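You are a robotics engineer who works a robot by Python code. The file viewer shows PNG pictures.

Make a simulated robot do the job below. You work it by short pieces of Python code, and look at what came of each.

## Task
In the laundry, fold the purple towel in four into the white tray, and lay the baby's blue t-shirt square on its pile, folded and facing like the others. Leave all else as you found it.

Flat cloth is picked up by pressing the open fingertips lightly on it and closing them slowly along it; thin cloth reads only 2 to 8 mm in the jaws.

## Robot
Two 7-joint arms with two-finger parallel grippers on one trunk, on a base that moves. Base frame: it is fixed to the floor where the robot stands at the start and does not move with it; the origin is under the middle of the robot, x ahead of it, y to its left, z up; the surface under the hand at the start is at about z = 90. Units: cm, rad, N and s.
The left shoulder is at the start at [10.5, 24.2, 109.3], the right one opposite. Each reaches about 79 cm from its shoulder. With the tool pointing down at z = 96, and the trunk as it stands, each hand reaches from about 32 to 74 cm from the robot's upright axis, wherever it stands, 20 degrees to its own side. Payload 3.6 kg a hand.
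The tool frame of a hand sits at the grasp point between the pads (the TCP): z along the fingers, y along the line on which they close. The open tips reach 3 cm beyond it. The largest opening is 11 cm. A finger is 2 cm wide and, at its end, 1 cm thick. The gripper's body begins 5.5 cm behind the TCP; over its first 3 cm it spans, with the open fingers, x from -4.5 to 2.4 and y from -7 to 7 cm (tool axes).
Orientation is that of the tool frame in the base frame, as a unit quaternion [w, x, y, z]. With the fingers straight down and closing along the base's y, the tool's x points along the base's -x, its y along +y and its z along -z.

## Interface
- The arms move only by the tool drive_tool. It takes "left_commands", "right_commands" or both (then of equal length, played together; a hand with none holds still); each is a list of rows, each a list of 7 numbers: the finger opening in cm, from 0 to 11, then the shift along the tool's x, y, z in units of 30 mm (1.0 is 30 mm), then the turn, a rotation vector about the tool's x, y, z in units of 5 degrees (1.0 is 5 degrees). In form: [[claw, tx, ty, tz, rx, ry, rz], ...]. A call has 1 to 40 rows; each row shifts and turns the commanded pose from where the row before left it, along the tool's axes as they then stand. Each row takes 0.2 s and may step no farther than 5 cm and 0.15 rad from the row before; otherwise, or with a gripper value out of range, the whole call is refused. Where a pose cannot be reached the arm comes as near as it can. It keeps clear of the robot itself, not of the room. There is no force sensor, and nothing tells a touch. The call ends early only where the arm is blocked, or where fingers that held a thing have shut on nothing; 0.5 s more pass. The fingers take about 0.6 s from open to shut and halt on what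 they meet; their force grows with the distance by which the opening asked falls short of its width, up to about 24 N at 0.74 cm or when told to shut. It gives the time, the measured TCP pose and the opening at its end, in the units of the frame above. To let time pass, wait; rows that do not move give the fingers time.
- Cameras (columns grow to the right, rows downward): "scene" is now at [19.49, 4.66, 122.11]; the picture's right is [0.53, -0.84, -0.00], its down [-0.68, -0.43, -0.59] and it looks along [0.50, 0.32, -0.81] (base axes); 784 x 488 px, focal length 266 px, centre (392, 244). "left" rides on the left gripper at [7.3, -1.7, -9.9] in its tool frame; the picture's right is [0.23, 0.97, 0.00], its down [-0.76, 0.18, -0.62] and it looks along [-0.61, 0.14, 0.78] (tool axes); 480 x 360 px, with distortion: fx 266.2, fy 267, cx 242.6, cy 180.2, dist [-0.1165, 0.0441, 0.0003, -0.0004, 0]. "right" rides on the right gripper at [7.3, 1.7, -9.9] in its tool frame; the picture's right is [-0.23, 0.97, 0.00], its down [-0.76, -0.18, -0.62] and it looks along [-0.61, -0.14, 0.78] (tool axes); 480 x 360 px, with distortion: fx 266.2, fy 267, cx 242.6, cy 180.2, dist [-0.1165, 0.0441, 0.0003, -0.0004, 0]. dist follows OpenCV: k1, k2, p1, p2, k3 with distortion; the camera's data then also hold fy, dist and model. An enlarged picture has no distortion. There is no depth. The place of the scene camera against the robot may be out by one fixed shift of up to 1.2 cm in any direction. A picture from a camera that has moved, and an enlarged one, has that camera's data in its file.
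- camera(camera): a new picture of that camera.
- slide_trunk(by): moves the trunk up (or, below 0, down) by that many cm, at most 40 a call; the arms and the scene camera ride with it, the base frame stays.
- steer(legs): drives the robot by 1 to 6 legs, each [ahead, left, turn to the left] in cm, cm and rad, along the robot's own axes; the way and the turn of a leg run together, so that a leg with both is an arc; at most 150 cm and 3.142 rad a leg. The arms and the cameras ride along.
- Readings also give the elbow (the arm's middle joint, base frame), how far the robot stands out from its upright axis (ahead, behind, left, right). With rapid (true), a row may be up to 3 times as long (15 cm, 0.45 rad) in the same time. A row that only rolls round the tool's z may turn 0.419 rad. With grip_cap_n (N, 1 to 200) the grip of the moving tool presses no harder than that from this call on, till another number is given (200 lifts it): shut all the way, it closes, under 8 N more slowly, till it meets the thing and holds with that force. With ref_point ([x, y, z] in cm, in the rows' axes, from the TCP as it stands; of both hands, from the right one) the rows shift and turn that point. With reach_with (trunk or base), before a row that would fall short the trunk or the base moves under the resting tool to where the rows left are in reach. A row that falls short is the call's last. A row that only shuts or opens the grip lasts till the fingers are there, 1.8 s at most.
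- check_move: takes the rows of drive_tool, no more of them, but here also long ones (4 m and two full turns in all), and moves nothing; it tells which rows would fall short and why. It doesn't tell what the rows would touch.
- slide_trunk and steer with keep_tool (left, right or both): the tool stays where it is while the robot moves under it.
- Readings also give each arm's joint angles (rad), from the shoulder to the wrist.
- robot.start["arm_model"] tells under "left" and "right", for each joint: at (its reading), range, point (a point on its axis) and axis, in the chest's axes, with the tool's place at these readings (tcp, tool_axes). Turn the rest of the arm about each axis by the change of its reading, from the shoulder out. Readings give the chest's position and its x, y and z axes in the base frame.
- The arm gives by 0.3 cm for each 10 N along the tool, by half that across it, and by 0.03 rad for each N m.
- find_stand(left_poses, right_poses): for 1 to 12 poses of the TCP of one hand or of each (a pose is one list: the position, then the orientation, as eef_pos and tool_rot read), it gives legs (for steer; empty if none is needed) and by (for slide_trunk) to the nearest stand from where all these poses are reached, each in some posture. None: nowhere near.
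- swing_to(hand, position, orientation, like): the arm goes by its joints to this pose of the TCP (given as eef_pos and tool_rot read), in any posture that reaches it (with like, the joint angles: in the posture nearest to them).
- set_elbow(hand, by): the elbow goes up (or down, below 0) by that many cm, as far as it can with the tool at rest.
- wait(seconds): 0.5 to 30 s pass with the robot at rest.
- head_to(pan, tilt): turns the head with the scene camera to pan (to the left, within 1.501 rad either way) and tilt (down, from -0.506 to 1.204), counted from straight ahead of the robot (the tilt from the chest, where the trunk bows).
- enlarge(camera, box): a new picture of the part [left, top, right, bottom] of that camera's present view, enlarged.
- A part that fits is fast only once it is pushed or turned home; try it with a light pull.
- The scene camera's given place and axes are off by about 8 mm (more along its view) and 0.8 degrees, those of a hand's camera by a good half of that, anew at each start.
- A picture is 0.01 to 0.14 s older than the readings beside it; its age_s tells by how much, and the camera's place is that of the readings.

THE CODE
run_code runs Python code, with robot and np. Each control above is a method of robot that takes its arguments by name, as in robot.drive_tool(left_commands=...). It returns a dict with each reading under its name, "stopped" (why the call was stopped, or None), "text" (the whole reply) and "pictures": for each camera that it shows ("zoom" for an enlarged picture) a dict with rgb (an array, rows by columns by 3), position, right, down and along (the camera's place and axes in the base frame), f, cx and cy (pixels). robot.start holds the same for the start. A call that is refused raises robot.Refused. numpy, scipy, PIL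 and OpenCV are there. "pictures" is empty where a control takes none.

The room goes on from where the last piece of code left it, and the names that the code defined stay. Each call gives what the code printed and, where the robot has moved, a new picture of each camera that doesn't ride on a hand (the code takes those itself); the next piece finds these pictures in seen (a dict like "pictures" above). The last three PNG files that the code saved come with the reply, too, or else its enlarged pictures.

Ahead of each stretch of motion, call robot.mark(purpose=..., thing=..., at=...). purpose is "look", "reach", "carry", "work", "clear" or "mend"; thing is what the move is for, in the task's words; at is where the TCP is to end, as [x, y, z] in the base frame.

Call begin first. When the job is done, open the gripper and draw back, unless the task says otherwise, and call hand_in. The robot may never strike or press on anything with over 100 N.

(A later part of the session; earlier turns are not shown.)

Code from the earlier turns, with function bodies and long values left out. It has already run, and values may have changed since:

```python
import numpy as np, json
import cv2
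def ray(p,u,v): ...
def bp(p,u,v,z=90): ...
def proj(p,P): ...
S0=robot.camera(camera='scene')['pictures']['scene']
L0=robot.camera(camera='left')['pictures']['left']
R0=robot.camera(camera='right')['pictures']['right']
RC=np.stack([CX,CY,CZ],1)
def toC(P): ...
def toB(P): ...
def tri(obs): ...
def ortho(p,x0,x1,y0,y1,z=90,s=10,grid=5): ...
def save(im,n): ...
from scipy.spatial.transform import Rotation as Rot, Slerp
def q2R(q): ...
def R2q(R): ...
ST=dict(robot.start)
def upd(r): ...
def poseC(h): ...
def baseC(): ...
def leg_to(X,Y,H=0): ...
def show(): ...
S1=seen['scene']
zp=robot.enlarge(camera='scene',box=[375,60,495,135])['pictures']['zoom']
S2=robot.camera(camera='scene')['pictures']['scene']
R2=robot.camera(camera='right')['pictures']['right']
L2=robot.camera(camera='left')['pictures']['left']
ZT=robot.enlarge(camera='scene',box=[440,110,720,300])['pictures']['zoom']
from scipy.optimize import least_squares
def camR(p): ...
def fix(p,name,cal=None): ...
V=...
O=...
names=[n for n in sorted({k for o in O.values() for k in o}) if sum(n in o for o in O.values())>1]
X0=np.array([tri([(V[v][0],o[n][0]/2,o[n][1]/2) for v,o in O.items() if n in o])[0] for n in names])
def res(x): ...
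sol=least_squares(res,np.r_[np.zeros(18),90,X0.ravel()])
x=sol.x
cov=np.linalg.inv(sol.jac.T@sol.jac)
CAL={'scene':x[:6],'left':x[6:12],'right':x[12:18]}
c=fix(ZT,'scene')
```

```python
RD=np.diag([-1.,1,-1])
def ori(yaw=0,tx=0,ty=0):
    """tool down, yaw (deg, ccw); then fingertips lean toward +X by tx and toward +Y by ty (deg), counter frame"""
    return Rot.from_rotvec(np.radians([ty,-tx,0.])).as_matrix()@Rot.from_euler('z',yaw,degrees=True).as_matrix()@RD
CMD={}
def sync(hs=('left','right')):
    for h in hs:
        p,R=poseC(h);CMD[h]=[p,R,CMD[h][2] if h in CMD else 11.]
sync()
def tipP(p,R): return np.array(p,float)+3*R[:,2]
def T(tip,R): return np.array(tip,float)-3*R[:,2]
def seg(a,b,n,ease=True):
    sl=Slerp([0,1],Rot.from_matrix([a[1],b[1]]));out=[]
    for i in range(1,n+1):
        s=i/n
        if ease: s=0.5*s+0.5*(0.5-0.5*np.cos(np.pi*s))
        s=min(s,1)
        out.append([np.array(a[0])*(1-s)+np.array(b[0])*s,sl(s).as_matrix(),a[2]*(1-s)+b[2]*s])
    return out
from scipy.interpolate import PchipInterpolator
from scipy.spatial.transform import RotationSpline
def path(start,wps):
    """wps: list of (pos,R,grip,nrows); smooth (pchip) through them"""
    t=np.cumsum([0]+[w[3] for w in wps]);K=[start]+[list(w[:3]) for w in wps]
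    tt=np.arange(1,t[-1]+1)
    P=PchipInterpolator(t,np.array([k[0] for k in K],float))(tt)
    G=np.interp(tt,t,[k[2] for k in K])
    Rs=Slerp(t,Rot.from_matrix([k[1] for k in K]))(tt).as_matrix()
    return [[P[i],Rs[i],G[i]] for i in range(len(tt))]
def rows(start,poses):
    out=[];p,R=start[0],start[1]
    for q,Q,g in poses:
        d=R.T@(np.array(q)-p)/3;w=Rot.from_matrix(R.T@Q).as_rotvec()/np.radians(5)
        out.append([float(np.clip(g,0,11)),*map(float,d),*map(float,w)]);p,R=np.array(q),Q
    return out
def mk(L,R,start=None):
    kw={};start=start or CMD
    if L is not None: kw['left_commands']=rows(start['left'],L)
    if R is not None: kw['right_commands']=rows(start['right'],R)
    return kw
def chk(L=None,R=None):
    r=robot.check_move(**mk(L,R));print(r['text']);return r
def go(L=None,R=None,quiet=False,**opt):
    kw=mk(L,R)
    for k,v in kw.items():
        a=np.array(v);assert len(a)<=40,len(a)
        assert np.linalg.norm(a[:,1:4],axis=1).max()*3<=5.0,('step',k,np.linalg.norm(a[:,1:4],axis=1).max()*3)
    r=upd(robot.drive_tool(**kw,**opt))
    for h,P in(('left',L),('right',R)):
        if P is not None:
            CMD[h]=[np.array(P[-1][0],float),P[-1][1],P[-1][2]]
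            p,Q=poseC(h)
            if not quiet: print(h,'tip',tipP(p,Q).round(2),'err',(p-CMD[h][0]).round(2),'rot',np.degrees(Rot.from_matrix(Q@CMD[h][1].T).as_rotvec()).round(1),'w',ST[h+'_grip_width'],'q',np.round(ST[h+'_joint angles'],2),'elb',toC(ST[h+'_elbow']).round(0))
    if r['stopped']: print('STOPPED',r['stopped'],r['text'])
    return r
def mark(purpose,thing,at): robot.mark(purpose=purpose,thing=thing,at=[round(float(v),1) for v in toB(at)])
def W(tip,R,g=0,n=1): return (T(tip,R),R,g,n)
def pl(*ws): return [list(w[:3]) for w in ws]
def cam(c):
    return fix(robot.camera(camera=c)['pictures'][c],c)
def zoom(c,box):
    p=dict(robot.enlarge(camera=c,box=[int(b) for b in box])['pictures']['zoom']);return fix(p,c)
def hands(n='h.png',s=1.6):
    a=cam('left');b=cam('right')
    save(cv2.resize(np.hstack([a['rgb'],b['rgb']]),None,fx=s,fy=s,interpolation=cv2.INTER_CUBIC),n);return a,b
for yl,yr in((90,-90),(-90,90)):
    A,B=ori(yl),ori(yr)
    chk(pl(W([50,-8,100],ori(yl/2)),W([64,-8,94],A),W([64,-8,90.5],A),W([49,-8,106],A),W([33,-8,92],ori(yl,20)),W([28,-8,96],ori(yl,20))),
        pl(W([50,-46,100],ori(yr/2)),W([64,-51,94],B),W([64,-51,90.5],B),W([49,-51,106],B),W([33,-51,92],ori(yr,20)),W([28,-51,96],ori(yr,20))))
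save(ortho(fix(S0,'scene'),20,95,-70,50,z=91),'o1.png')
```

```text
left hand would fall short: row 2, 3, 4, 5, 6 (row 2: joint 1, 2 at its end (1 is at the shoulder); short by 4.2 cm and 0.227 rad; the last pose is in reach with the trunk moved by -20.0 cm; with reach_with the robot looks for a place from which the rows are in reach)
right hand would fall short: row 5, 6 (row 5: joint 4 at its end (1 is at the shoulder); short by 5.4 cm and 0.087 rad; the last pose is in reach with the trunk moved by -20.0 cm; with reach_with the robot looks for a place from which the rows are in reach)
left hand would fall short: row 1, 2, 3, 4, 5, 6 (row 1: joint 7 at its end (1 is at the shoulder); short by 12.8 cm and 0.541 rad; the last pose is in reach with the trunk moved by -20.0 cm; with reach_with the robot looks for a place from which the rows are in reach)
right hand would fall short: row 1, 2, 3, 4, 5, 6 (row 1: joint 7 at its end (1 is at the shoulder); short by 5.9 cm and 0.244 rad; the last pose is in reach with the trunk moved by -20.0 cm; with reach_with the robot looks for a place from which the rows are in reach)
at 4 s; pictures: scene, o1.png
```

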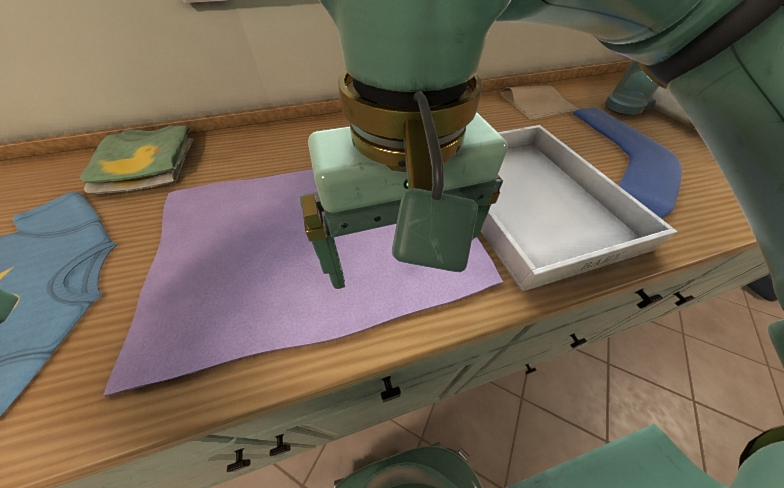

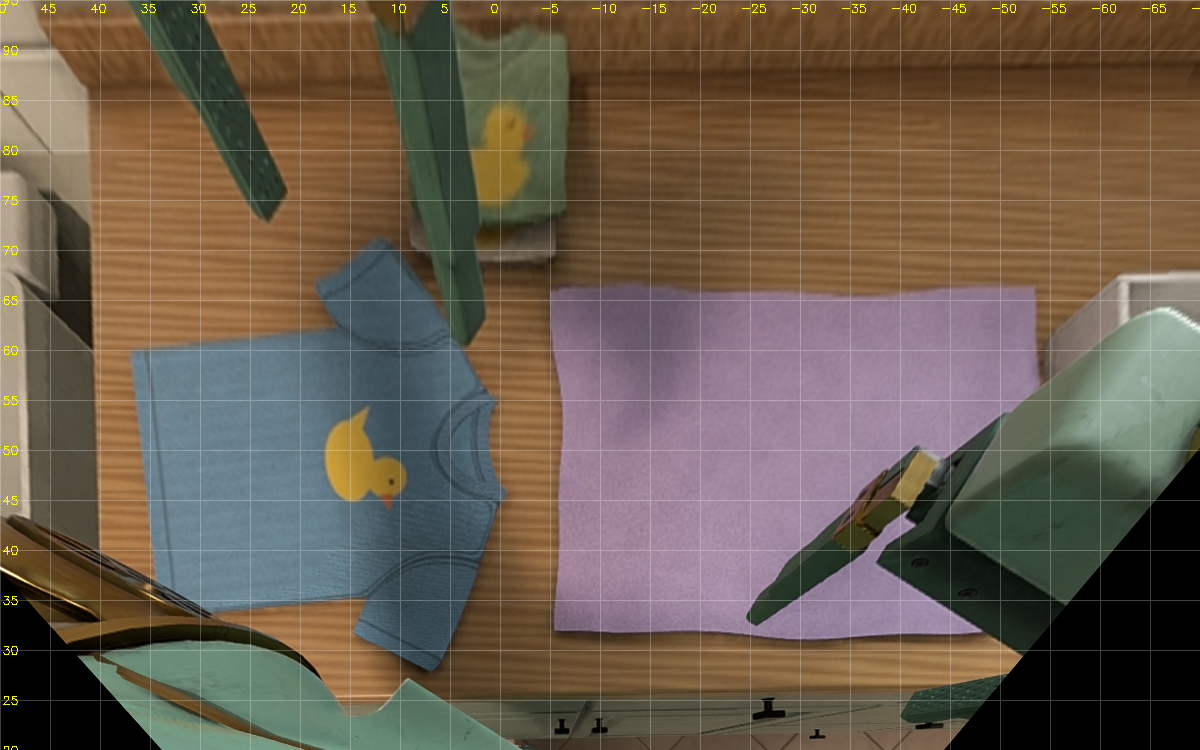

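```python
AM=robot.start['arm_model']
def rotm(a,t):
    K=np.array([[0,-a[2],a[1]],[a[2],0,-a[0]],[-a[1],a[0],0]]);return np.eye(3)+np.sin(t)*K+(1-np.cos(t))*K@K
MD={}
for h in AM:
    m=AM[h];ax=np.array(m['axis'],float);ax/=np.linalg.norm(ax,axis=1)[:,None]
    Rt=np.array(m['tool_axes']).T;U,_,Vt=np.linalg.svd(Rt)
    MD[h]=dict(at=np.array(m['at']),ax=ax,pt=np.array(m['point'],float),tcp=np.array(m['tcp']),R=U@Vt,lim=np.array(m['range']))
def chest():
    A=np.array(ST['chest axes']).T;U,_,Vt=np.linalg.svd(A);return toC(ST['chest position']),RC.T@U@Vt
def fk(h,q,ch=None):
    m=MD[h];cp,cR=ch or chest();R=cR.copy();t=cp.copy();P=[];A=[]
    for i in range(7):
        P.append(R@m['pt'][i]+t);A.append(R@m['ax'][i])
        Ri=rotm(m['ax'][i],q[i]-m['at'][i]);t=t+R@(m['pt'][i]-Ri@m['pt'][i]);R=R@Ri
    return R@m['tcp']+t,R@m['R'],np.array(P),np.array(A)
def ik(h,p,R,q0,ch=None,it=60,center=0.02):
    ch=ch or chest();lim=MD[h]['lim'];q=np.array(q0,float)
    for k in range(it):
        a,Q,P,A=fk(h,q,ch);e=np.r_[(p-a)/30,Rot.from_matrix(R@Q.T).as_rotvec()]
        J=np.vstack([np.cross(A,a-P).T/30,A.T])
        Ji=J.T@np.linalg.inv(J@J.T+1e-3*np.eye(6))
        g=np.exp(-(q-lim[:,0])*4)-np.exp(-(lim[:,1]-q)*4)
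        dq=Ji@e+(np.eye(7)-Ji@J)@g*(center*10 if k<it-8 else 0)
        q=np.clip(q+dq*min(1,0.4/max(1e-9,np.abs(dq).max())),lim[:,0]+.02,lim[:,1]-.02)
    a,Q,P,A=fk(h,q,ch)
    return q,np.linalg.norm(p-a)+30*np.linalg.norm(Rot.from_matrix(R@Q.T).as_rotvec()),P[3],np.min(np.r_[q-lim[:,0],lim[:,1]-q])
for h in('left','right'):
    a,Q,P,A=fk(h,ST[h+'_joint angles']);print(h,a.round(1),poseC(h)[0].round(1),P.round(1))
rng=np.random.default_rng(0)
def sols(h,p,R,n=40,ch=None):
    out=[]
    for i in range(n):
        lim=MD[h]['lim'];q,e,el,mg=ik(h,p,R,rng.uniform(lim[:,0],lim[:,1]),ch)
        if e<0.2 and not any(np.abs(q-o[0]).max()<0.6 for o in out): out.append((q,el,mg))
    return sorted(out,key=lambda o:-o[2])
for h,Y,yaw in(('left',-8,90),('left',-8,-90),('right',-51,-90)):
    print(h,yaw)
    for q,el,mg in sols(h,T([64,Y,90.5],ori(yaw)),ori(yaw)): print(q.round(2),el.round(0),round(mg,2))
```

```text
left [ 32.9  -4.2 108.7] [ 33.   -4.2 108.6] [[  8.5 -14.2 109.3]
 [  8.5  -7.4 109.3]
 [  8.7  -0.2 115.3]
 [ 12.   15.5 130.4]
 [ 19.9   9.9 130.9]
 [ 33.   -4.3 127.7]
 [ 33.   -4.3 122.2]]
right [ 32.4 -37.9 104.3] [ 32.5 -37.9 104.3] [[  8.5 -48.9 109.3]
 [  8.5 -55.7 109.3]
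 [ 16.8 -59.5 111.3]
 [ 37.  -65.8 117.2]
 [ 37.3 -56.6 120. ]
 [ 32.3 -38.  123.4]
 [ 32.3 -37.9 117.9]]
left 90
[ 1.91  0.46 -1.66  0.98 -2.09  1.92 -1.67] [ 38.   4. 112.] 0.77
[ 1.9   0.46 -1.64  0.99  2.28 -1.94  2.72] [ 38.   4. 112.] 0.28
[ 1.48  0.26 -0.58  0.98  2.65  2.76 -2.44] [ 38.  -1. 102.] 0.1
[ 1.55 -0.37  0.81  0.99  0.05 -2.54  2.18] [ 38. -17. 103.] 0.04
[ 2.17 -0.38  2.27  0.98  0.5   1.58 -2.44] [ 37. -17. 118.] 0.02
left -90
[ 1.89  0.46 -1.61  0.98 -2.15  1.96  1.46] [ 38.   4. 111.] 0.72
[ 1.86  0.46 -1.56  0.98  2.25 -1.99 -0.39] [ 38.   4. 111.] 0.62
[ 1.48  0.25 -0.56  0.98  2.62  2.78  0.69] [ 38.  -1. 102.] 0.08
[ 1.54 -0.35  0.77  0.98  1.18  2.57  0.14] [ 38. -16. 103.] 0.05
right -90
[ 1.88  0.38 -1.59  0.97 -2.16  1.96 -1.62] [ 38. -65. 111.] 0.7
[ 1.99  0.37 -1.83  0.97  2.39 -1.82  2.71] [ 38. -64. 114.] 0.29
[ 1.49  0.18 -0.59  0.97  2.64  2.76 -2.37] [ 39. -60. 102.] 0.1
at 4 s; pictures: none, as the robot has not moved
```

```python
def trace(h,ws,q0=None,ch=None):
    q=np.array(ST[h+'_joint angles'] if q0 is None else q0)
    for w in ws:
        q,e,el,mg=ik(h,np.array(w[0]),w[1],q,ch);print(h,tipP(w[0],w[1]).round(0),q.round(2),'err',round(e,1),'elb',el.round(0),'mg',round(mg,2))
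    return q
qL=np.array([1.91,0.46,-1.66,0.98,-2.09,1.92,-1.67])
for h,Y,yaw,q0 in(('left',-8,90,qL),('right',-51,-90,qL)):
    trace(h,[W([64,Y,98],ori(yaw)),W([64,Y,90.5],ori(yaw)),W([49,Y,106],ori(yaw)),W([33,Y,92],ori(yaw,0)),W([33,Y,92],ori(yaw,15)),W([28,Y,93],ori(yaw,0))],q0)
q1=ik('left',T([64,-8,97],ori(90)),ori(90),qL)[0];q0=np.array(ST['left_joint angles'])
for s in np.linspace(0,1,9):
    a,Q,P,A=fk('left',q0*(1-s)+q1*s);print(tipP(a,Q).round(0),Q[:,2].round(2),P[3].round(0))
```

```text
left [64. -8. 98.] [ 2.08  0.41 -1.76  0.9  -2.01  2.04 -1.78] err 0.0 elb [ 37.   3. 117.] mg 0.8
left [64. -8. 90.] [ 1.95  0.45 -1.74  0.98 -2.01  1.88 -1.65] err 0.0 elb [ 38.   4. 113.] mg 0.83
left [ 49.  -8. 106.] [ 2.34  0.78 -1.7   1.67 -1.96  2.22 -1.45] err 0.0 elb [ 30.  12. 121.] mg 0.63
left [33. -8. 92.] [ 2.    1.13 -1.57  2.48 -2.03  1.97 -0.85] err 0.0 elb [ 24.  20. 112.] mg 0.03
left [33. -8. 92.] [ 2.01  1.22 -1.56  2.49 -2.24  1.91 -0.71] err 12.0 elb [ 22.  21. 112.] mg 0.02
left [28. -8. 93.] [ 2.    1.19 -1.46  2.49 -1.96  2.01 -0.77] err 9.2 elb [ 22.  21. 112.] mg 0.02
right [ 64. -51.  98.] [ 2.08  0.33 -1.75  0.88 -2.    2.04 -1.72] err 0.0 elb [ 38. -63. 117.] mg 0.74
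right [ 64. -51.  90.] [ 1.94  0.37 -1.74  0.97 -2.    1.87 -1.59] err 0.0 elb [ 38. -64. 113.] mg 0.78
right [ 49. -51. 106.] [ 2.32  0.68 -1.67  1.66 -1.93  2.18 -1.34] err 0.0 elb [ 31. -73. 122.] mg 0.65
right [ 33. -51.  92.] [ 2.    0.96 -1.57  2.47 -2.01  1.93 -0.69] err 0.0 elb [ 28. -80. 113.] mg 0.05
right [ 33. -51.  92.] [ 2.07  1.   -1.62  2.49 -2.22  1.88 -0.5 ] err 10.9 elb [ 27. -80. 114.] mg 0.02
right [ 28. -51.  93.] [ 2.03  0.99 -1.5   2.49 -1.92  1.94 -0.55] err 8.2 elb [ 28. -80. 114.] mg 0.02
[ 33.  -4. 106.] [-0.01  0.   -1.  ] [ 12.  15. 130.]
[ 37.   2. 107.] [ 0.13 -0.21 -0.97] [  9.  20. 124.]
[ 40.   8. 106.] [ 0.21 -0.4  -0.89] [  8.  23. 117.]
[ 43.   9. 101.] [ 0.22 -0.54 -0.81] [ 11.  24. 110.]
[48.  7. 96.] [ 0.15 -0.64 -0.76] [ 17.  23. 106.]
[52.  2. 93.] [ 0.04 -0.65 -0.76] [ 23.  20. 104.]
[56. -3. 91.] [-0.07 -0.54 -0.84] [ 30.  15. 106.]
[60. -7. 92.] [-0.09 -0.32 -0.94] [ 35.   9. 110.]
[64. -8. 97.] [ 0.  0. -1.] [ 37.   3. 116.]
at 4 s; pictures: none, as the robot has not moved
```

```python
mark('reach','purple towel',[33,-4,122.6])
r=upd(robot.slide_trunk(by=14));show();print(ST['chest axes'],ST['stands out'],ST['head pan, tilt']);sync()
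for h,Y,yaw,q0 in(('left',-8,90,qL),('right',-51,-90,qL)):
    trace(h,[W([64,Y,98],ori(yaw)),W([64,Y,90.5],ori(yaw)),W([49,Y,106],ori(yaw)),W([33,Y,92],ori(yaw,0)),W([33,Y,92],ori(yaw,15)),W([28,Y,93],ori(yaw,0))],q0)
S3=cam('scene');save(ortho(S3,20,95,-90,30,z=91),'o1.png')
```

```text
t 6.3 stopped None base [ -2.006 -31.531   0.   ] chest [  1.9 -31.5 123.6] trunk [-35.1, 41.3]
left [ 33.09  -4.16 122.61] z [-0.01 -0.   -1.  ] y [ 0.  1. -0.] w 10.99 q [-0.068, 2.381, 0.485, 2.11, -1.246, 1.611, -2.904] elb [ 10.  13. 146.]
right [ 32.59 -37.93 118.26] z [ 0.  0. -1.] y [0. 1. 0.] w 10.99 q [2.124, 0.456, -1.566, 2.04, -1.738, 1.906, -2.168] elb [ 30. -67. 136.]
[[0.8401, 0.5317, -0.1078], [-0.5348, 0.845, -0.0001], [0.0911, 0.0577, 0.9942]] [41.0, 32.0, 52.0, 41.0] [-0.3, 0.901]
left [64. -8. 98.] [ 1.64  0.1  -1.72  0.23 -2.    1.81 -2.01] err 0.0 elb [ 35.  -7. 122.] mg 0.2
left [64. -8. 90.] [ 1.55  0.19 -1.84  0.44 -1.82  1.58 -1.8 ] err 1.5 elb [ 35.  -4. 119.] mg 0.4
left [ 49.  -8. 106.] [ 1.92  0.75 -1.77  1.63 -1.98  1.85 -1.3 ] err 0.0 elb [ 28.  12. 129.] mg 0.79
left [33. -8. 92.] [ 1.59  1.03 -1.82  2.27 -2.31  1.61 -0.78] err 0.0 elb [ 22.  18. 121.] mg 0.24
left [33. -8. 92.] [ 1.64  1.08 -1.98  2.46 -2.65  1.53 -0.52] err 0.0 elb [ 21.  19. 122.] mg 0.05
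left [28. -8. 93.] [ 1.6   1.1  -1.85  2.46 -2.37  1.65 -0.67] err 0.0 elb [ 20.  19. 121.] mg 0.05
right [ 64. -51.  98.] [ 1.63  0.01 -1.72  0.19 -2.    1.81 -1.96] err 0.2 elb [ 35. -53. 122.] mg 0.16
right [ 64. -51.  90.] [ 1.52 -0.02 -1.89  0.12 -1.76  1.63 -1.92] err 1.4 elb [ 34. -52. 118.] mg 0.09
right [ 49. -51. 106.] [ 1.47 -0.38  1.08  2.01  0.67  2.34 -2.98] err 60.3 elb [ 33. -46. 118.] mg 0.02
right [ 33. -51.  92.] [ 0.39 -0.38  0.27  2.46  1.04  2.53 -2.98] err 45.1 elb [ 15. -45.  96.] mg 0.02
right [ 33. -51.  92.] [ 0.09 -0.38  0.04  2.46  1.39  2.75 -2.98] err 12.4 elb [  6. -44.  94.] mg 0.02
right [ 28. -51.  93.] [ 0.29 -0.38  0.21  2.49  1.01  2.49 -2.98] err 44.1 elb [ 12. -45.  95.] mg 0.02
at 6 s; pictures: scene, o1.png
```

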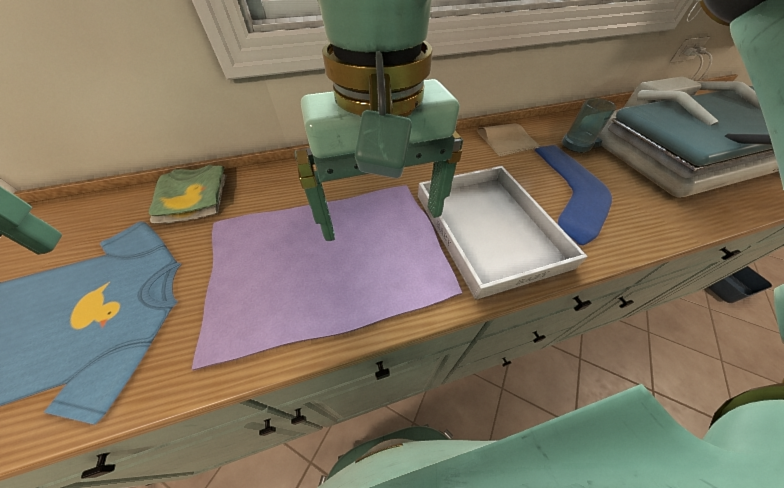

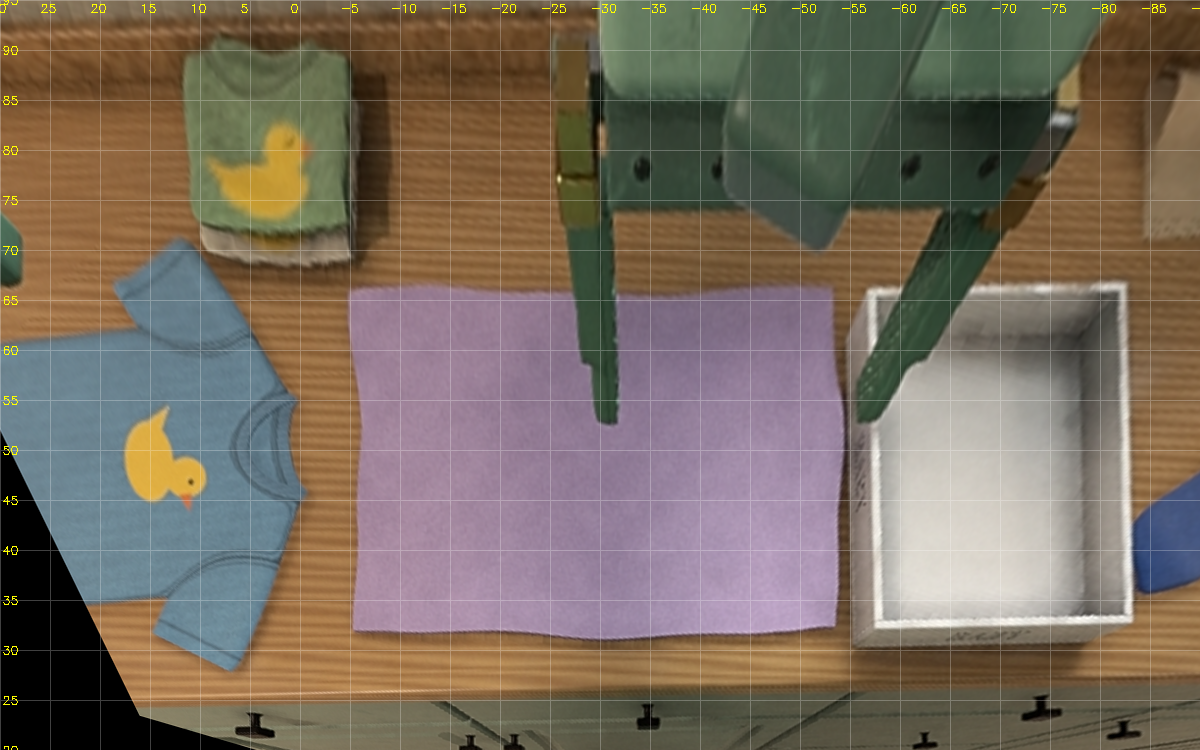

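```python
A,B=ori(90),ori(-90)
pL=T([59.5,-8,104],A)
q1=ik('left',pL,A,qL);print(q1)
mark('reach','purple towel',pL)
r=upd(robot.swing_to(hand='left',position=toB(pL).tolist(),orientation=R2q(RC@A),like=q1[0].tolist()));show();sync()
Rp=path(CMD['right'],[W([47,-46,110],ori(-50),7,8),W([59.5,-50.3,104],B,4,7)])
Lp=path(CMD['left'],[W([59.5,-8,104],A,4,15)])
c=chk(None,Rp)
```

```text
(array([ 1.79785868,  0.45059896, -1.73430376,  0.97565625, -2.01347777,
        1.86701191, -1.6513781 ]), np.float64(4.4438006808432346e-14), array([ 33.00327428,   3.64790526, 126.45534805]), np.float64(0.8313262416571181))
t 10.5 stopped None base [ -2.02  -31.534   0.   ] chest [  1.8 -31.5 123.7] trunk [-35.1, 41.3]
left [ 59.48  -7.99 106.93] z [-0.  0. -1.] y [-1.  0.  0.] w 10.99 q [1.799, 0.445, -1.747, 0.969, -2.004, 1.864, -1.653] elb [ 33.   4. 127.]
right [ 32.52 -37.89 118.32] z [ 0.  0. -1.] y [0. 1. 0.] w 10.99 q [2.122, 0.456, -1.566, 2.042, -1.74, 1.904, -2.166] elb [ 30. -67. 136.]
every row is in reach
at 10 s; pictures: scene
```

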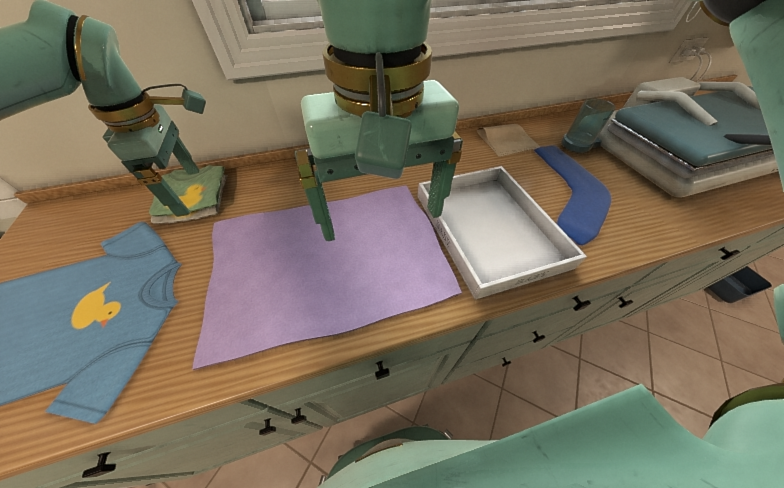

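```python
La=cam('left')
mark('reach','purple towel',Rp[-1][0])
go(Lp,Rp)
Lb,Rb=hands('h0.png')
mark('reach','purple towel',Rp[-1][0]-[0,0,6])
r=upd(robot.slide_trunk(by=-6));show();sync()
Lc,Rc=hands('h1.png')
```

```text
left tip [ 59.48  -7.98 104.01] err [-0.03  0.01  0.01] rot [ 0.1 -0.2 -0.1] w 4.0 q [ 1.8   0.45 -1.74  0.98 -2.    1.86 -1.65] elb [ 33.   4. 127.]
right tip [ 59.52 -50.25 104.08] err [0.03 0.05 0.08] rot [0.  0.2 0. ] w 4.0 q [ 1.82  0.35 -1.79  0.94 -1.94  1.83 -1.57] elb [ 34. -64. 127.]
t 15.4 stopped None base [ -2.02  -31.534   0.   ] chest [  3.4 -31.5 117.9] trunk [-29.1, 47.3]
left [ 59.35  -8.02 101.16] z [-0.   -0.01 -1.  ] y [-1.  0.  0.] w 4.0 q [1.918, 0.504, -1.861, 1.114, -1.876, 1.772, -1.55] elb [ 34.   5. 122.]
right [ 59.44 -50.27 101.23] z [ 0. -0. -1.] y [1. 0. 0.] w 4.0 q [1.927, 0.403, -1.876, 1.093, -1.843, 1.754, -1.466] elb [ 35. -65. 123.]
at 15 s; pictures: scene, h0.png, h1.png
```

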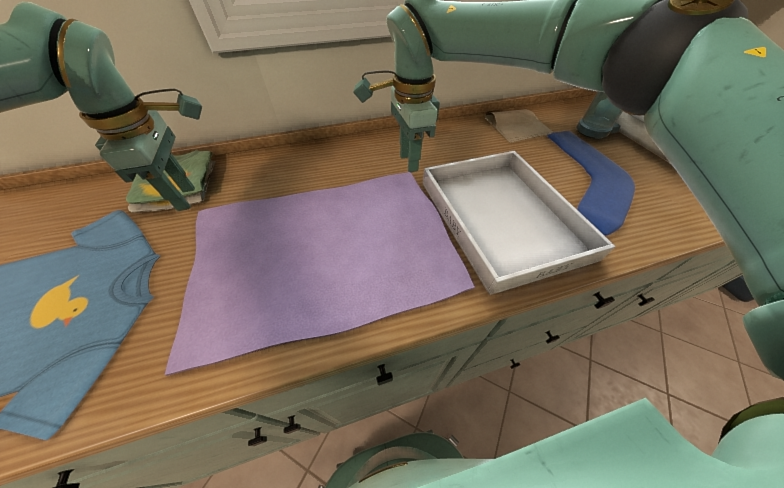

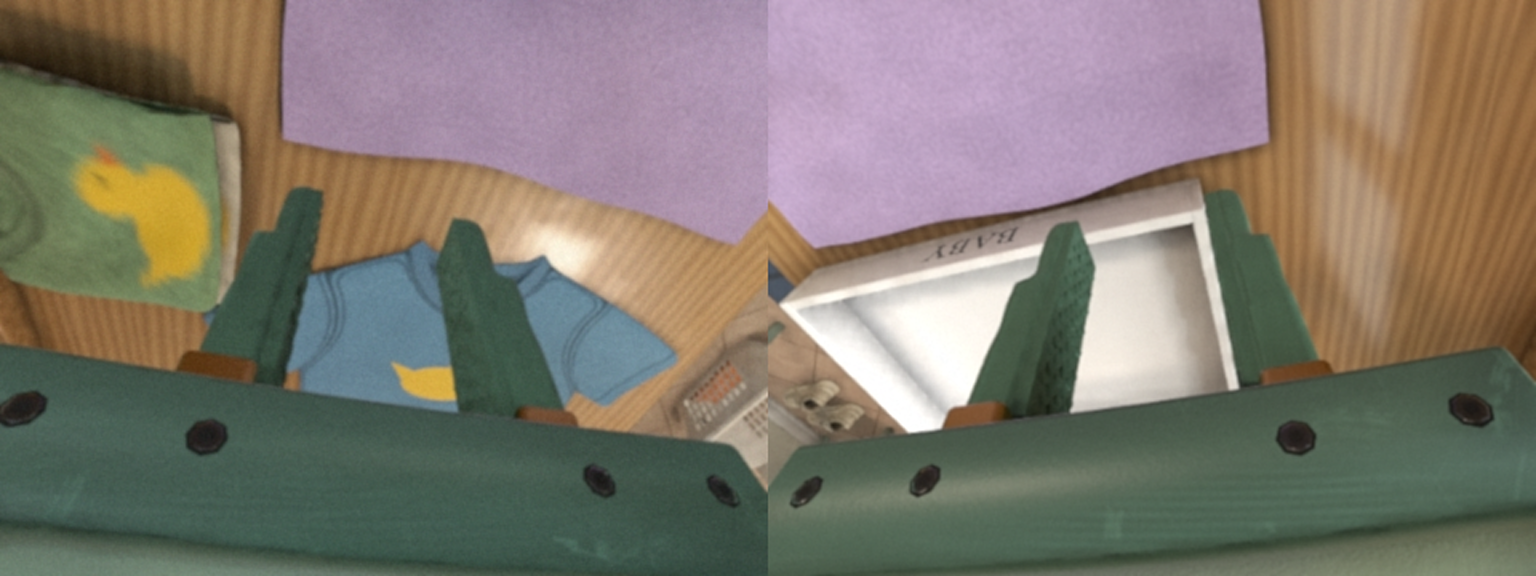

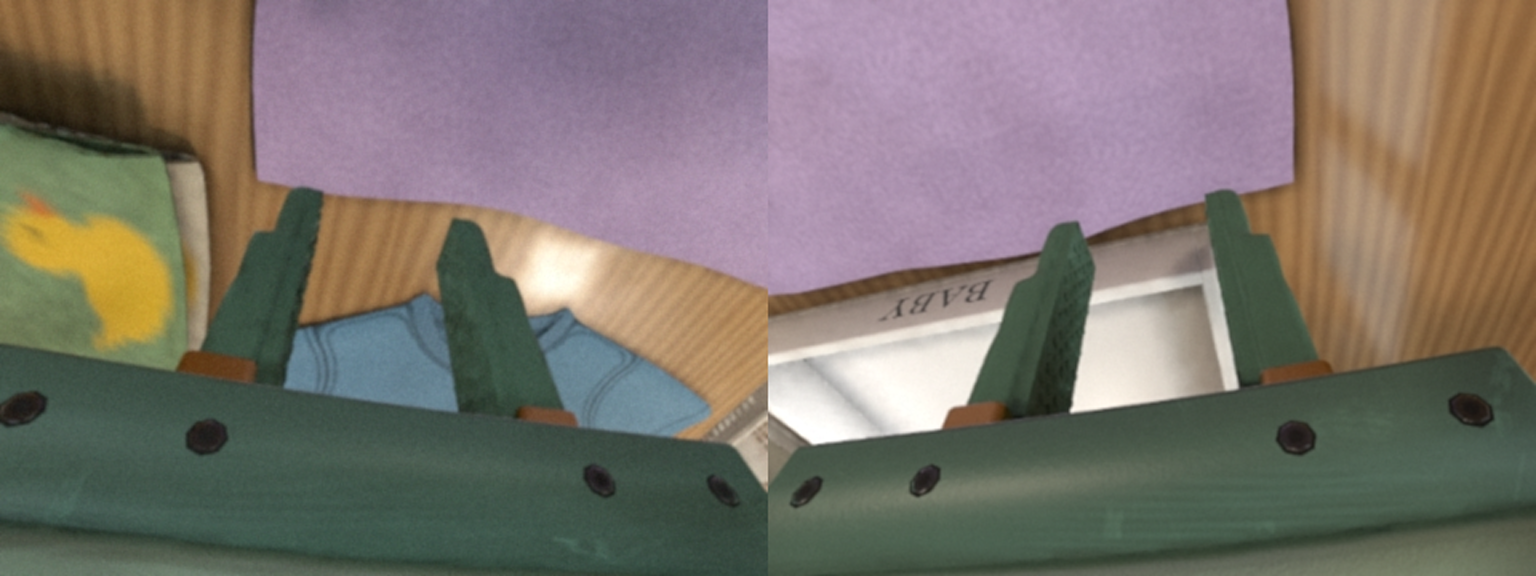

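```python
S4=cam('scene')
def unfix(p,name):
    c=CAL[name];R=camR(p)@Rot.from_rotvec(c[3:]).as_matrix().T;q=dict(p)
    q['position']=p['position']-R@c[:3];q['right'],q['down'],q['along']=R[:,0],R[:,1],R[:,2];return q
for k,p,n in(('Lb',Lb,'left'),('Lc',Lc,'left'),('Rb',Rb,'right'),('Rc',Rc,'right'),('S3',S3,'scene'),('S4',S4,'scene')): V[k]=(unfix(p,n),n)
def sc(d,f,off=0): return {k:((u-off)*f,v*f) for k,(u,v) in d.items()}
O['Lb']=sc(dict(towFL=(283,139),towNL=(735,245),neckF=(420,241),neckN=(545,255),slN2=(677,357),slN1=(606,406)),1.25)
O['Rb']=sc(dict(towFR=(1269,142),towNR=(817,247),trNL=(781,306)),1.25,768)
O['Lc']=sc(dict(towFL=(257,179),neckF=(425,292),neckN=(567,308),slN2=(712,411)),1.25)
O['Rc']=sc(dict(towFR=(1294,183)),1.25,768)
O['S3']=sc(dict(towFL=(214,222),towFR=(408,186),towNL=(193,367),towNR=(461,293),slN2=(96,424),slN1=(47,413),neckF=(180,264),neckN=(176,305),eye=(113,309)),2)
O['S4']=sc(dict(towFL=(198,211),towFR=(414,172),towNL=(166,373),towNR=(473,288),slN2=(47,440),neckF=(158,258),neckN=(151,299)),2)
names=[n for n in sorted({k for o in O.values() for k in o}) if sum(n in o for o in O.values())>1]
X0=np.array([tri([(V[v][0],o[n][0]/2,o[n][1]/2) for v,o in O.items() if n in o])[0] for n in names])
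sol=least_squares(res,np.r_[np.zeros(18),90,X0.ravel()],loss='soft_l1');x=sol.x
print(x[:18].reshape(3,6).round(3),x[18],np.sqrt(np.mean(sol.fun**2)))
for n,P in zip(names,x[19:].reshape(-1,3)): print(n,toC(P).round(2))
CAL={'scene':x[:6],'left':x[6:12],'right':x[12:18]}
Lc,Rc=cam('left'),cam('right')
def toolpt(h,v): p,R=poseC(h);return toB(p+R@np.array(v,float))
ims=[]
for h,c in(('left',Lc),('right',Rc)):
    z=zoom(h,[150,90,350,240]);im=z['rgb'].copy()
    for sx in(-1,1):
        for sy in(-3,-2,2,3):
            u,v=proj(z,toolpt(h,[sx,sy,3]))[0];cv2.circle(im,(int(u),int(v)),2,(255,0,0),-1)
    ims.append(im)
save(cv2.resize(np.hstack(ims),None,fx=1.6,fy=1.6),'h.png')
print(toC(bp(Lc,257/1.6,179/1.6,x[18])),toC(bp(Rc,(1294-768)/1.6,183/1.6,x[18])),toC(bp(Lc,253/1.6,60/1.6,x[18])),toC(bp(Rc,(1293-768)/1.6,80/1.6,x[18])))
```

```text
[[-0.934 -0.241 -0.749  0.001 -0.009 -0.014]
 [-0.04   0.272  0.308 -0.002  0.002 -0.01 ]
 [ 0.168 -0.059 -0.003 -0.001 -0.     0.001]] 90.98978873538418 1.2006109105506746
eye [46.6  11.   90.98]
neckF [55.15  0.7  90.67]
neckN [45.77 -0.37 90.69]
pitN [35.09 13.45 91.15]
slF1 [65.99 18.55 91.26]
slN1 [31.43 14.44 91.26]
slN2 [27.86  6.99 90.88]
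tail [54.2  13.35 90.89]
towFL [65.54 -4.75 91.15]
towFR [ 66.18 -53.4   90.93]
towNL [31.98 -5.24 90.95]
towNR [ 32.27 -53.2   91.04]
trNL [ 30.59 -55.05  95.16]
trbNL [ 30.18 -54.83  91.6 ]
[65.55892224 -4.68977867 90.98978874] [ 66.15481579 -53.38967338  90.98978874] [ 66.10542578 -10.28492727  90.98978874] [ 66.36192193 -48.31832489  90.98978874]
at 15 s; pictures: h.png
```

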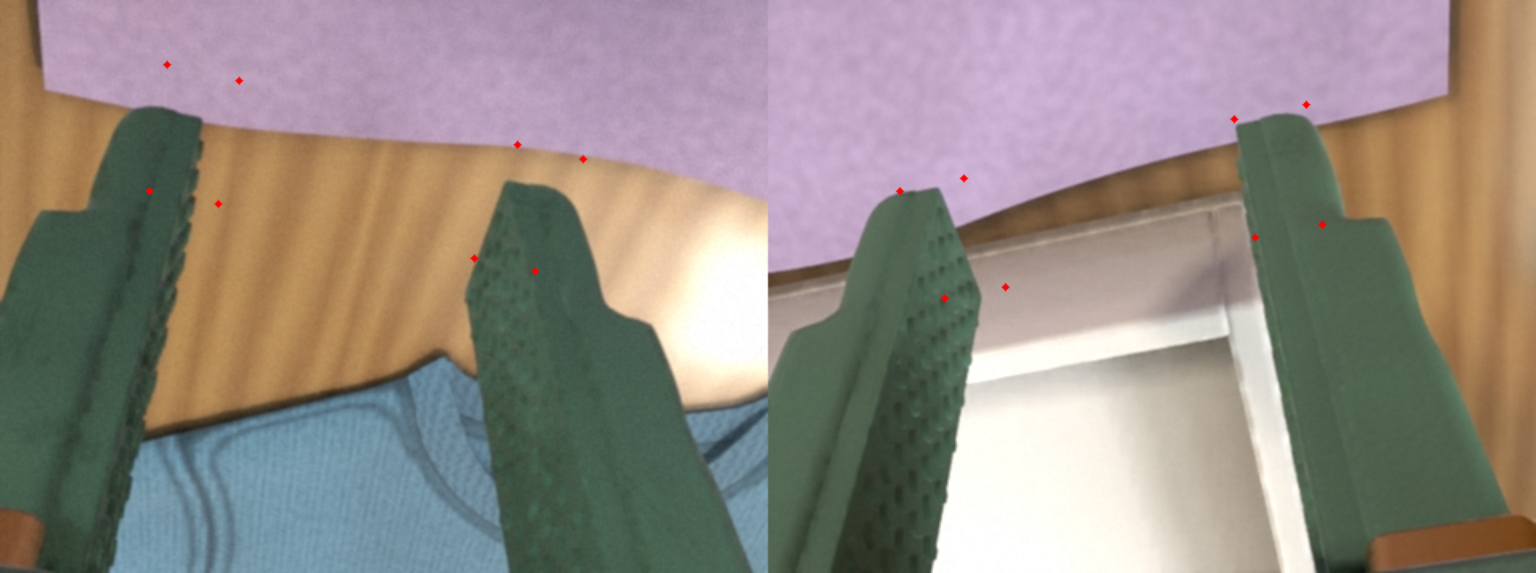

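```python
gl=np.array([63.15,-7.7]);gr=np.array([63.6,-50.5])
Lp=path(CMD['left'],[W([*gl,93],A,4,5),W([*gl,90.6],A,4,4)])
Rp=path(CMD['right'],[W([*gr,93],B,4,5),W([*gr,90.6],B,4,4)])
chk(Lp,Rp)
mark('reach','purple towel',Lp[-1][0])
go(Lp,Rp)
def hz(n='h.png',box=[120,60,360,240]):
    a,b=zoom('left',box),zoom('right',box)
    save(cv2.resize(np.hstack([a['rgb'],b['rgb']]),None,fx=1.6,fy=1.6,interpolation=cv2.INTER_CUBIC),n);return a,b
hz();
```

```text
every row is in reach
left tip [63.25 -7.6  90.42] err [ 0.1   0.1  -0.18] rot [ 0.1  0.1 -0.1] w 4.0 q [ 1.74  0.34 -1.86  0.75 -1.86  1.66 -1.69] elb [ 36.   0. 117.]
right tip [ 63.71 -50.48  90.75] err [0.11 0.03 0.15] rot [-0.1 -0.1  0.2] w 4.0 q [ 1.74  0.22 -1.88  0.67 -1.82  1.66 -1.65] elb [ 37. -60. 117.]
at 18 s; pictures: scene, h.png
```

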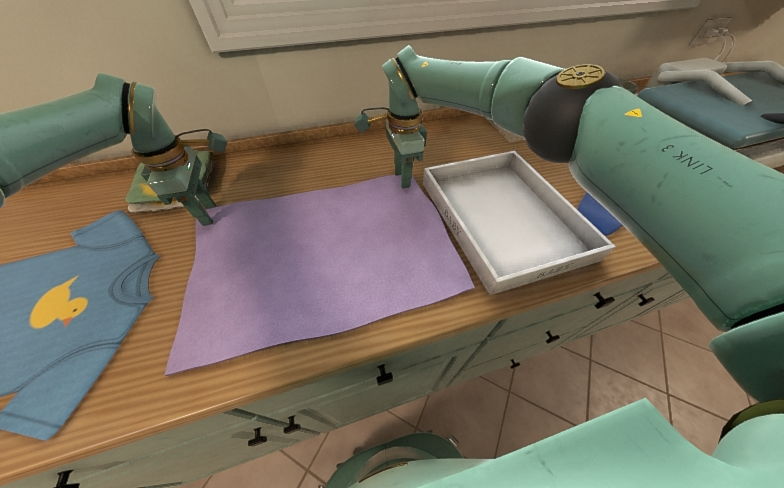

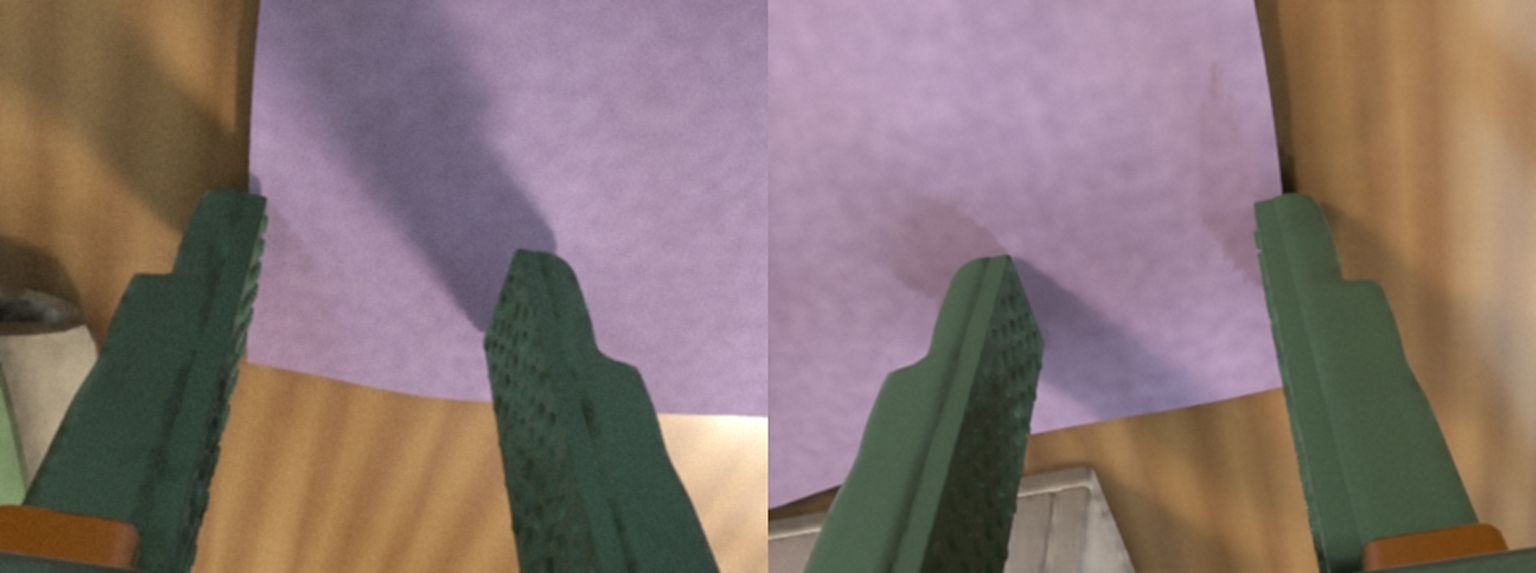

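```python
mark('reach','purple towel',T([*gl,90.3],A))
go([list(W([*gl,90.3],A,4)[:3])],[list(W([*gr,90.3],B,4)[:3])])
hz();
```

```text
left tip [63.37 -7.61 90.18] err [ 0.22  0.08 -0.12] rot [ 0.1  0.1 -0.1] w 4.0 q [ 1.73  0.33 -1.86  0.73 -1.85  1.66 -1.7 ] elb [ 36.   0. 117.]
right tip [ 63.7  -50.48  90.72] err [0.09 0.02 0.42] rot [-0.1 -0.2  0.2] w 4.0 q [ 1.74  0.22 -1.88  0.67 -1.82  1.66 -1.65] elb [ 37. -60. 117.]
at 19 s; pictures: scene, h.png
```

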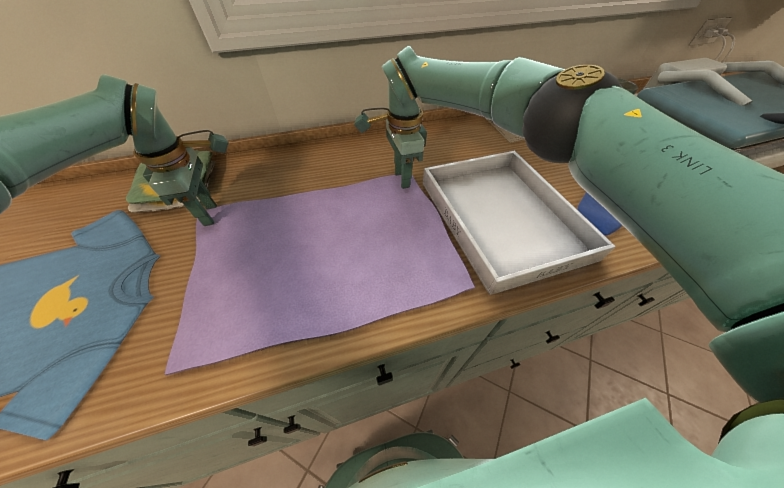

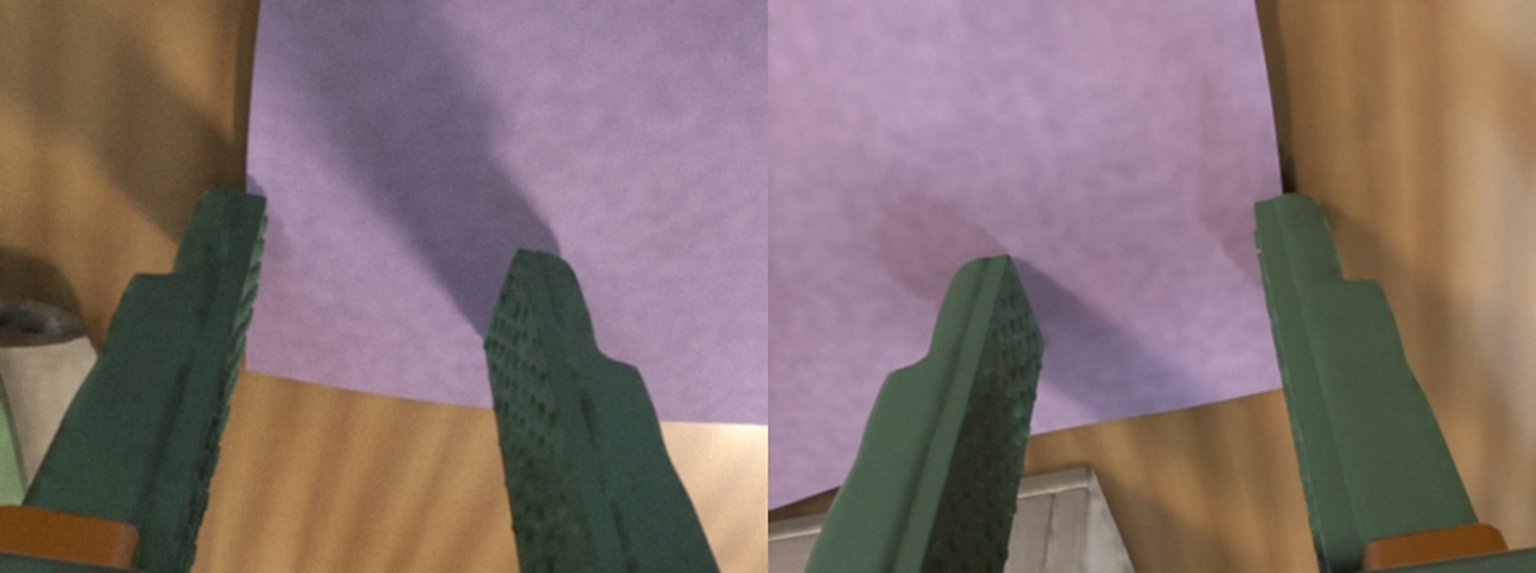

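```python
zl,zr=90.0,90.45
def closing(c,R,z,w0,ws,dirv):
    return [list(W([*(np.array(c)+np.array(dirv)*(w0-w)/2),z],R,w)[:3]) for w in ws]
mark('work','purple towel',T([*(gl-[2,0]),zl],A))
go(closing(gl,A,zl,4,[4,4,3.5,3,2.5,2],[-1,0]),closing(gr,B,zr,4,[4,4,3.5,3,2.5,2],[-1,0]))
hz();
```

```text
left tip [62.46 -7.71 90.13] err [ 0.28 -0.02  0.13] rot [ 0.3 -0.5 -0.1] w 2.0 q [ 1.74  0.38 -1.86  0.85 -1.87  1.63 -1.62] elb [ 35.   2. 117.]
right tip [ 62.77 -50.45  90.7 ] err [0.16 0.05 0.25] rot [ 0.1 -0.2  0.2] w 2.05 q [ 1.75  0.27 -1.88  0.78 -1.83  1.64 -1.58] elb [ 36. -61. 118.]
at 21 s; pictures: scene, h.png
```

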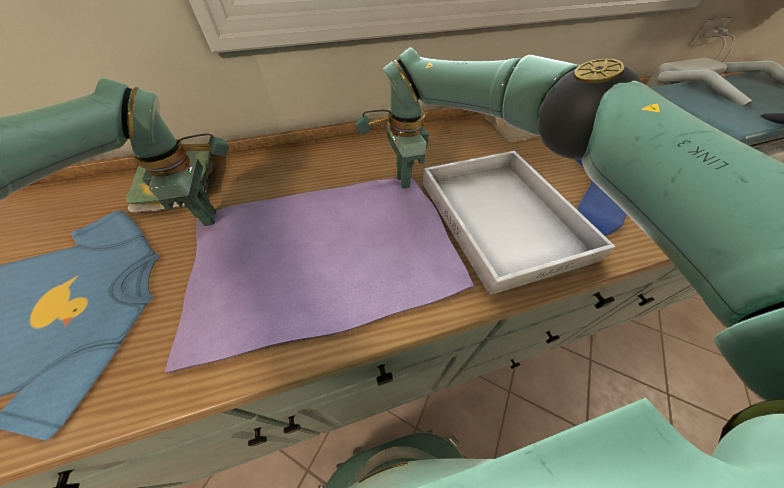

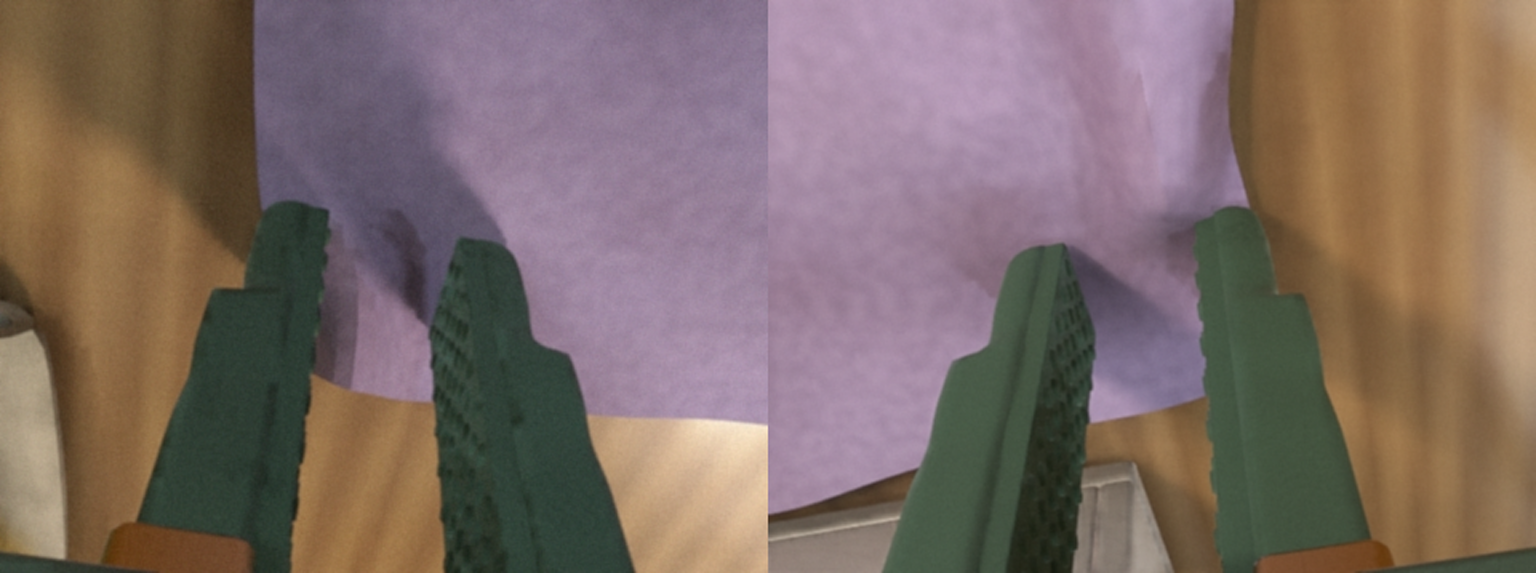

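```python
go(closing(gl,A,zl,4,[1.5,1,0.5,0,0],[-1,0]),closing(gr,B,zr,4,[1.5,1,0.5,0,0],[-1,0]))
hz();
```

```text
left tip [61.49 -7.76 90.12] err [ 0.32 -0.07  0.12] rot [ 0.1 -0.5 -0.2] w 0.69 q [ 1.75  0.43 -1.86  0.94 -1.88  1.62 -1.57] elb [ 35.   3. 117.]
right tip [ 61.74 -50.37  90.74] err [0.11 0.12 0.29] rot [ 0.2 -0.6 -0.1] w 0.55 q [ 1.77  0.32 -1.88  0.91 -1.84  1.62 -1.5 ] elb [ 36. -63. 118.]
at 22 s; pictures: scene, h.png
```

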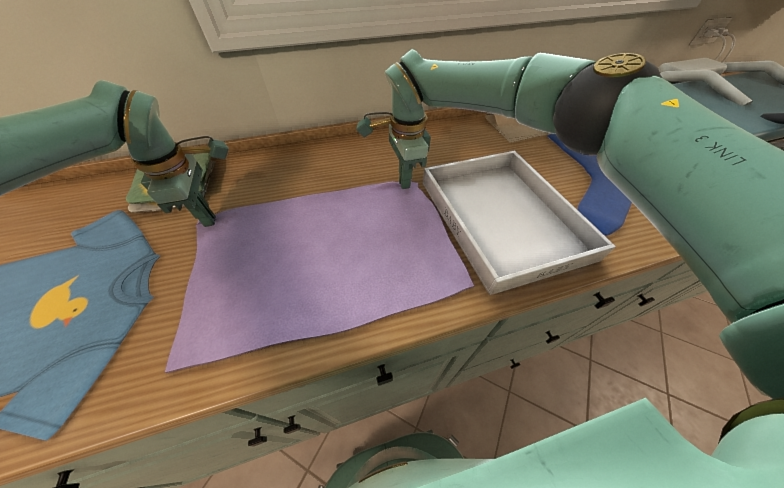

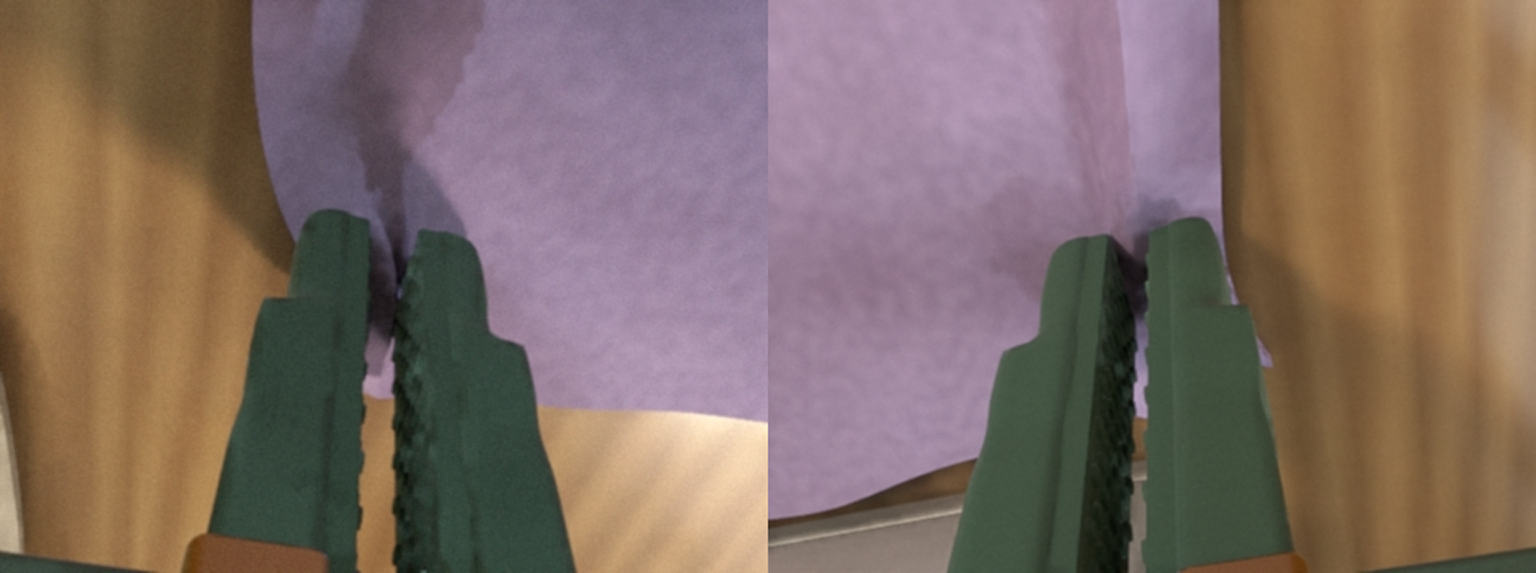

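```python
def arc(p0,p1,h,angs,R,g=0):
    out=[];p0=np.array(p0,float);p1=np.array(p1,float)
    for i,a in enumerate(angs):
        s=(1-np.cos(np.radians(a)))/2
        p=p0*(1-s)+p1*s;p[2]+=h*np.sin(np.radians(a))
        Ri=R[i] if isinstance(R,list) else R
        out.append([T(p,Ri),Ri,g])
    return out
angs=[4,12,22,33,44,55,66,77,87,95,100]
aL=([61.3,-7.7,90.3],[36.9,-8.1,91.6]);aR=([61.6,-50.5,90.7],[37.0,-50.4,92.1])
Lp=arc(*aL,10.3,angs,A);Rp=arc(*aR,10.3,angs,B)
mark('work','purple towel',Lp[-1][0])
go(Lp,Rp)
hands();
z=zoom('scene',[130,130,500,390]);save(z['rgb'],'z1.png')
```

```text
left tip [ 47.22  -7.94 101.  ] err [ 0.23 -0.02 -0.21] rot [ 0.4 -0.3 -0.1] w 0.55 q [ 2.06  0.82 -1.84  1.8  -1.93  1.81 -1.2 ] elb [ 28.  14. 124.]
right tip [ 47.23 -50.38 101.55] err [ 0.06  0.04 -0.12] rot [ 0.4 -0.2 -0.2] w 0.44 q [ 2.07  0.7  -1.84  1.78 -1.88  1.78 -1.09] elb [ 30. -74. 126.]
at 25 s; pictures: scene, h.png, z1.png
```

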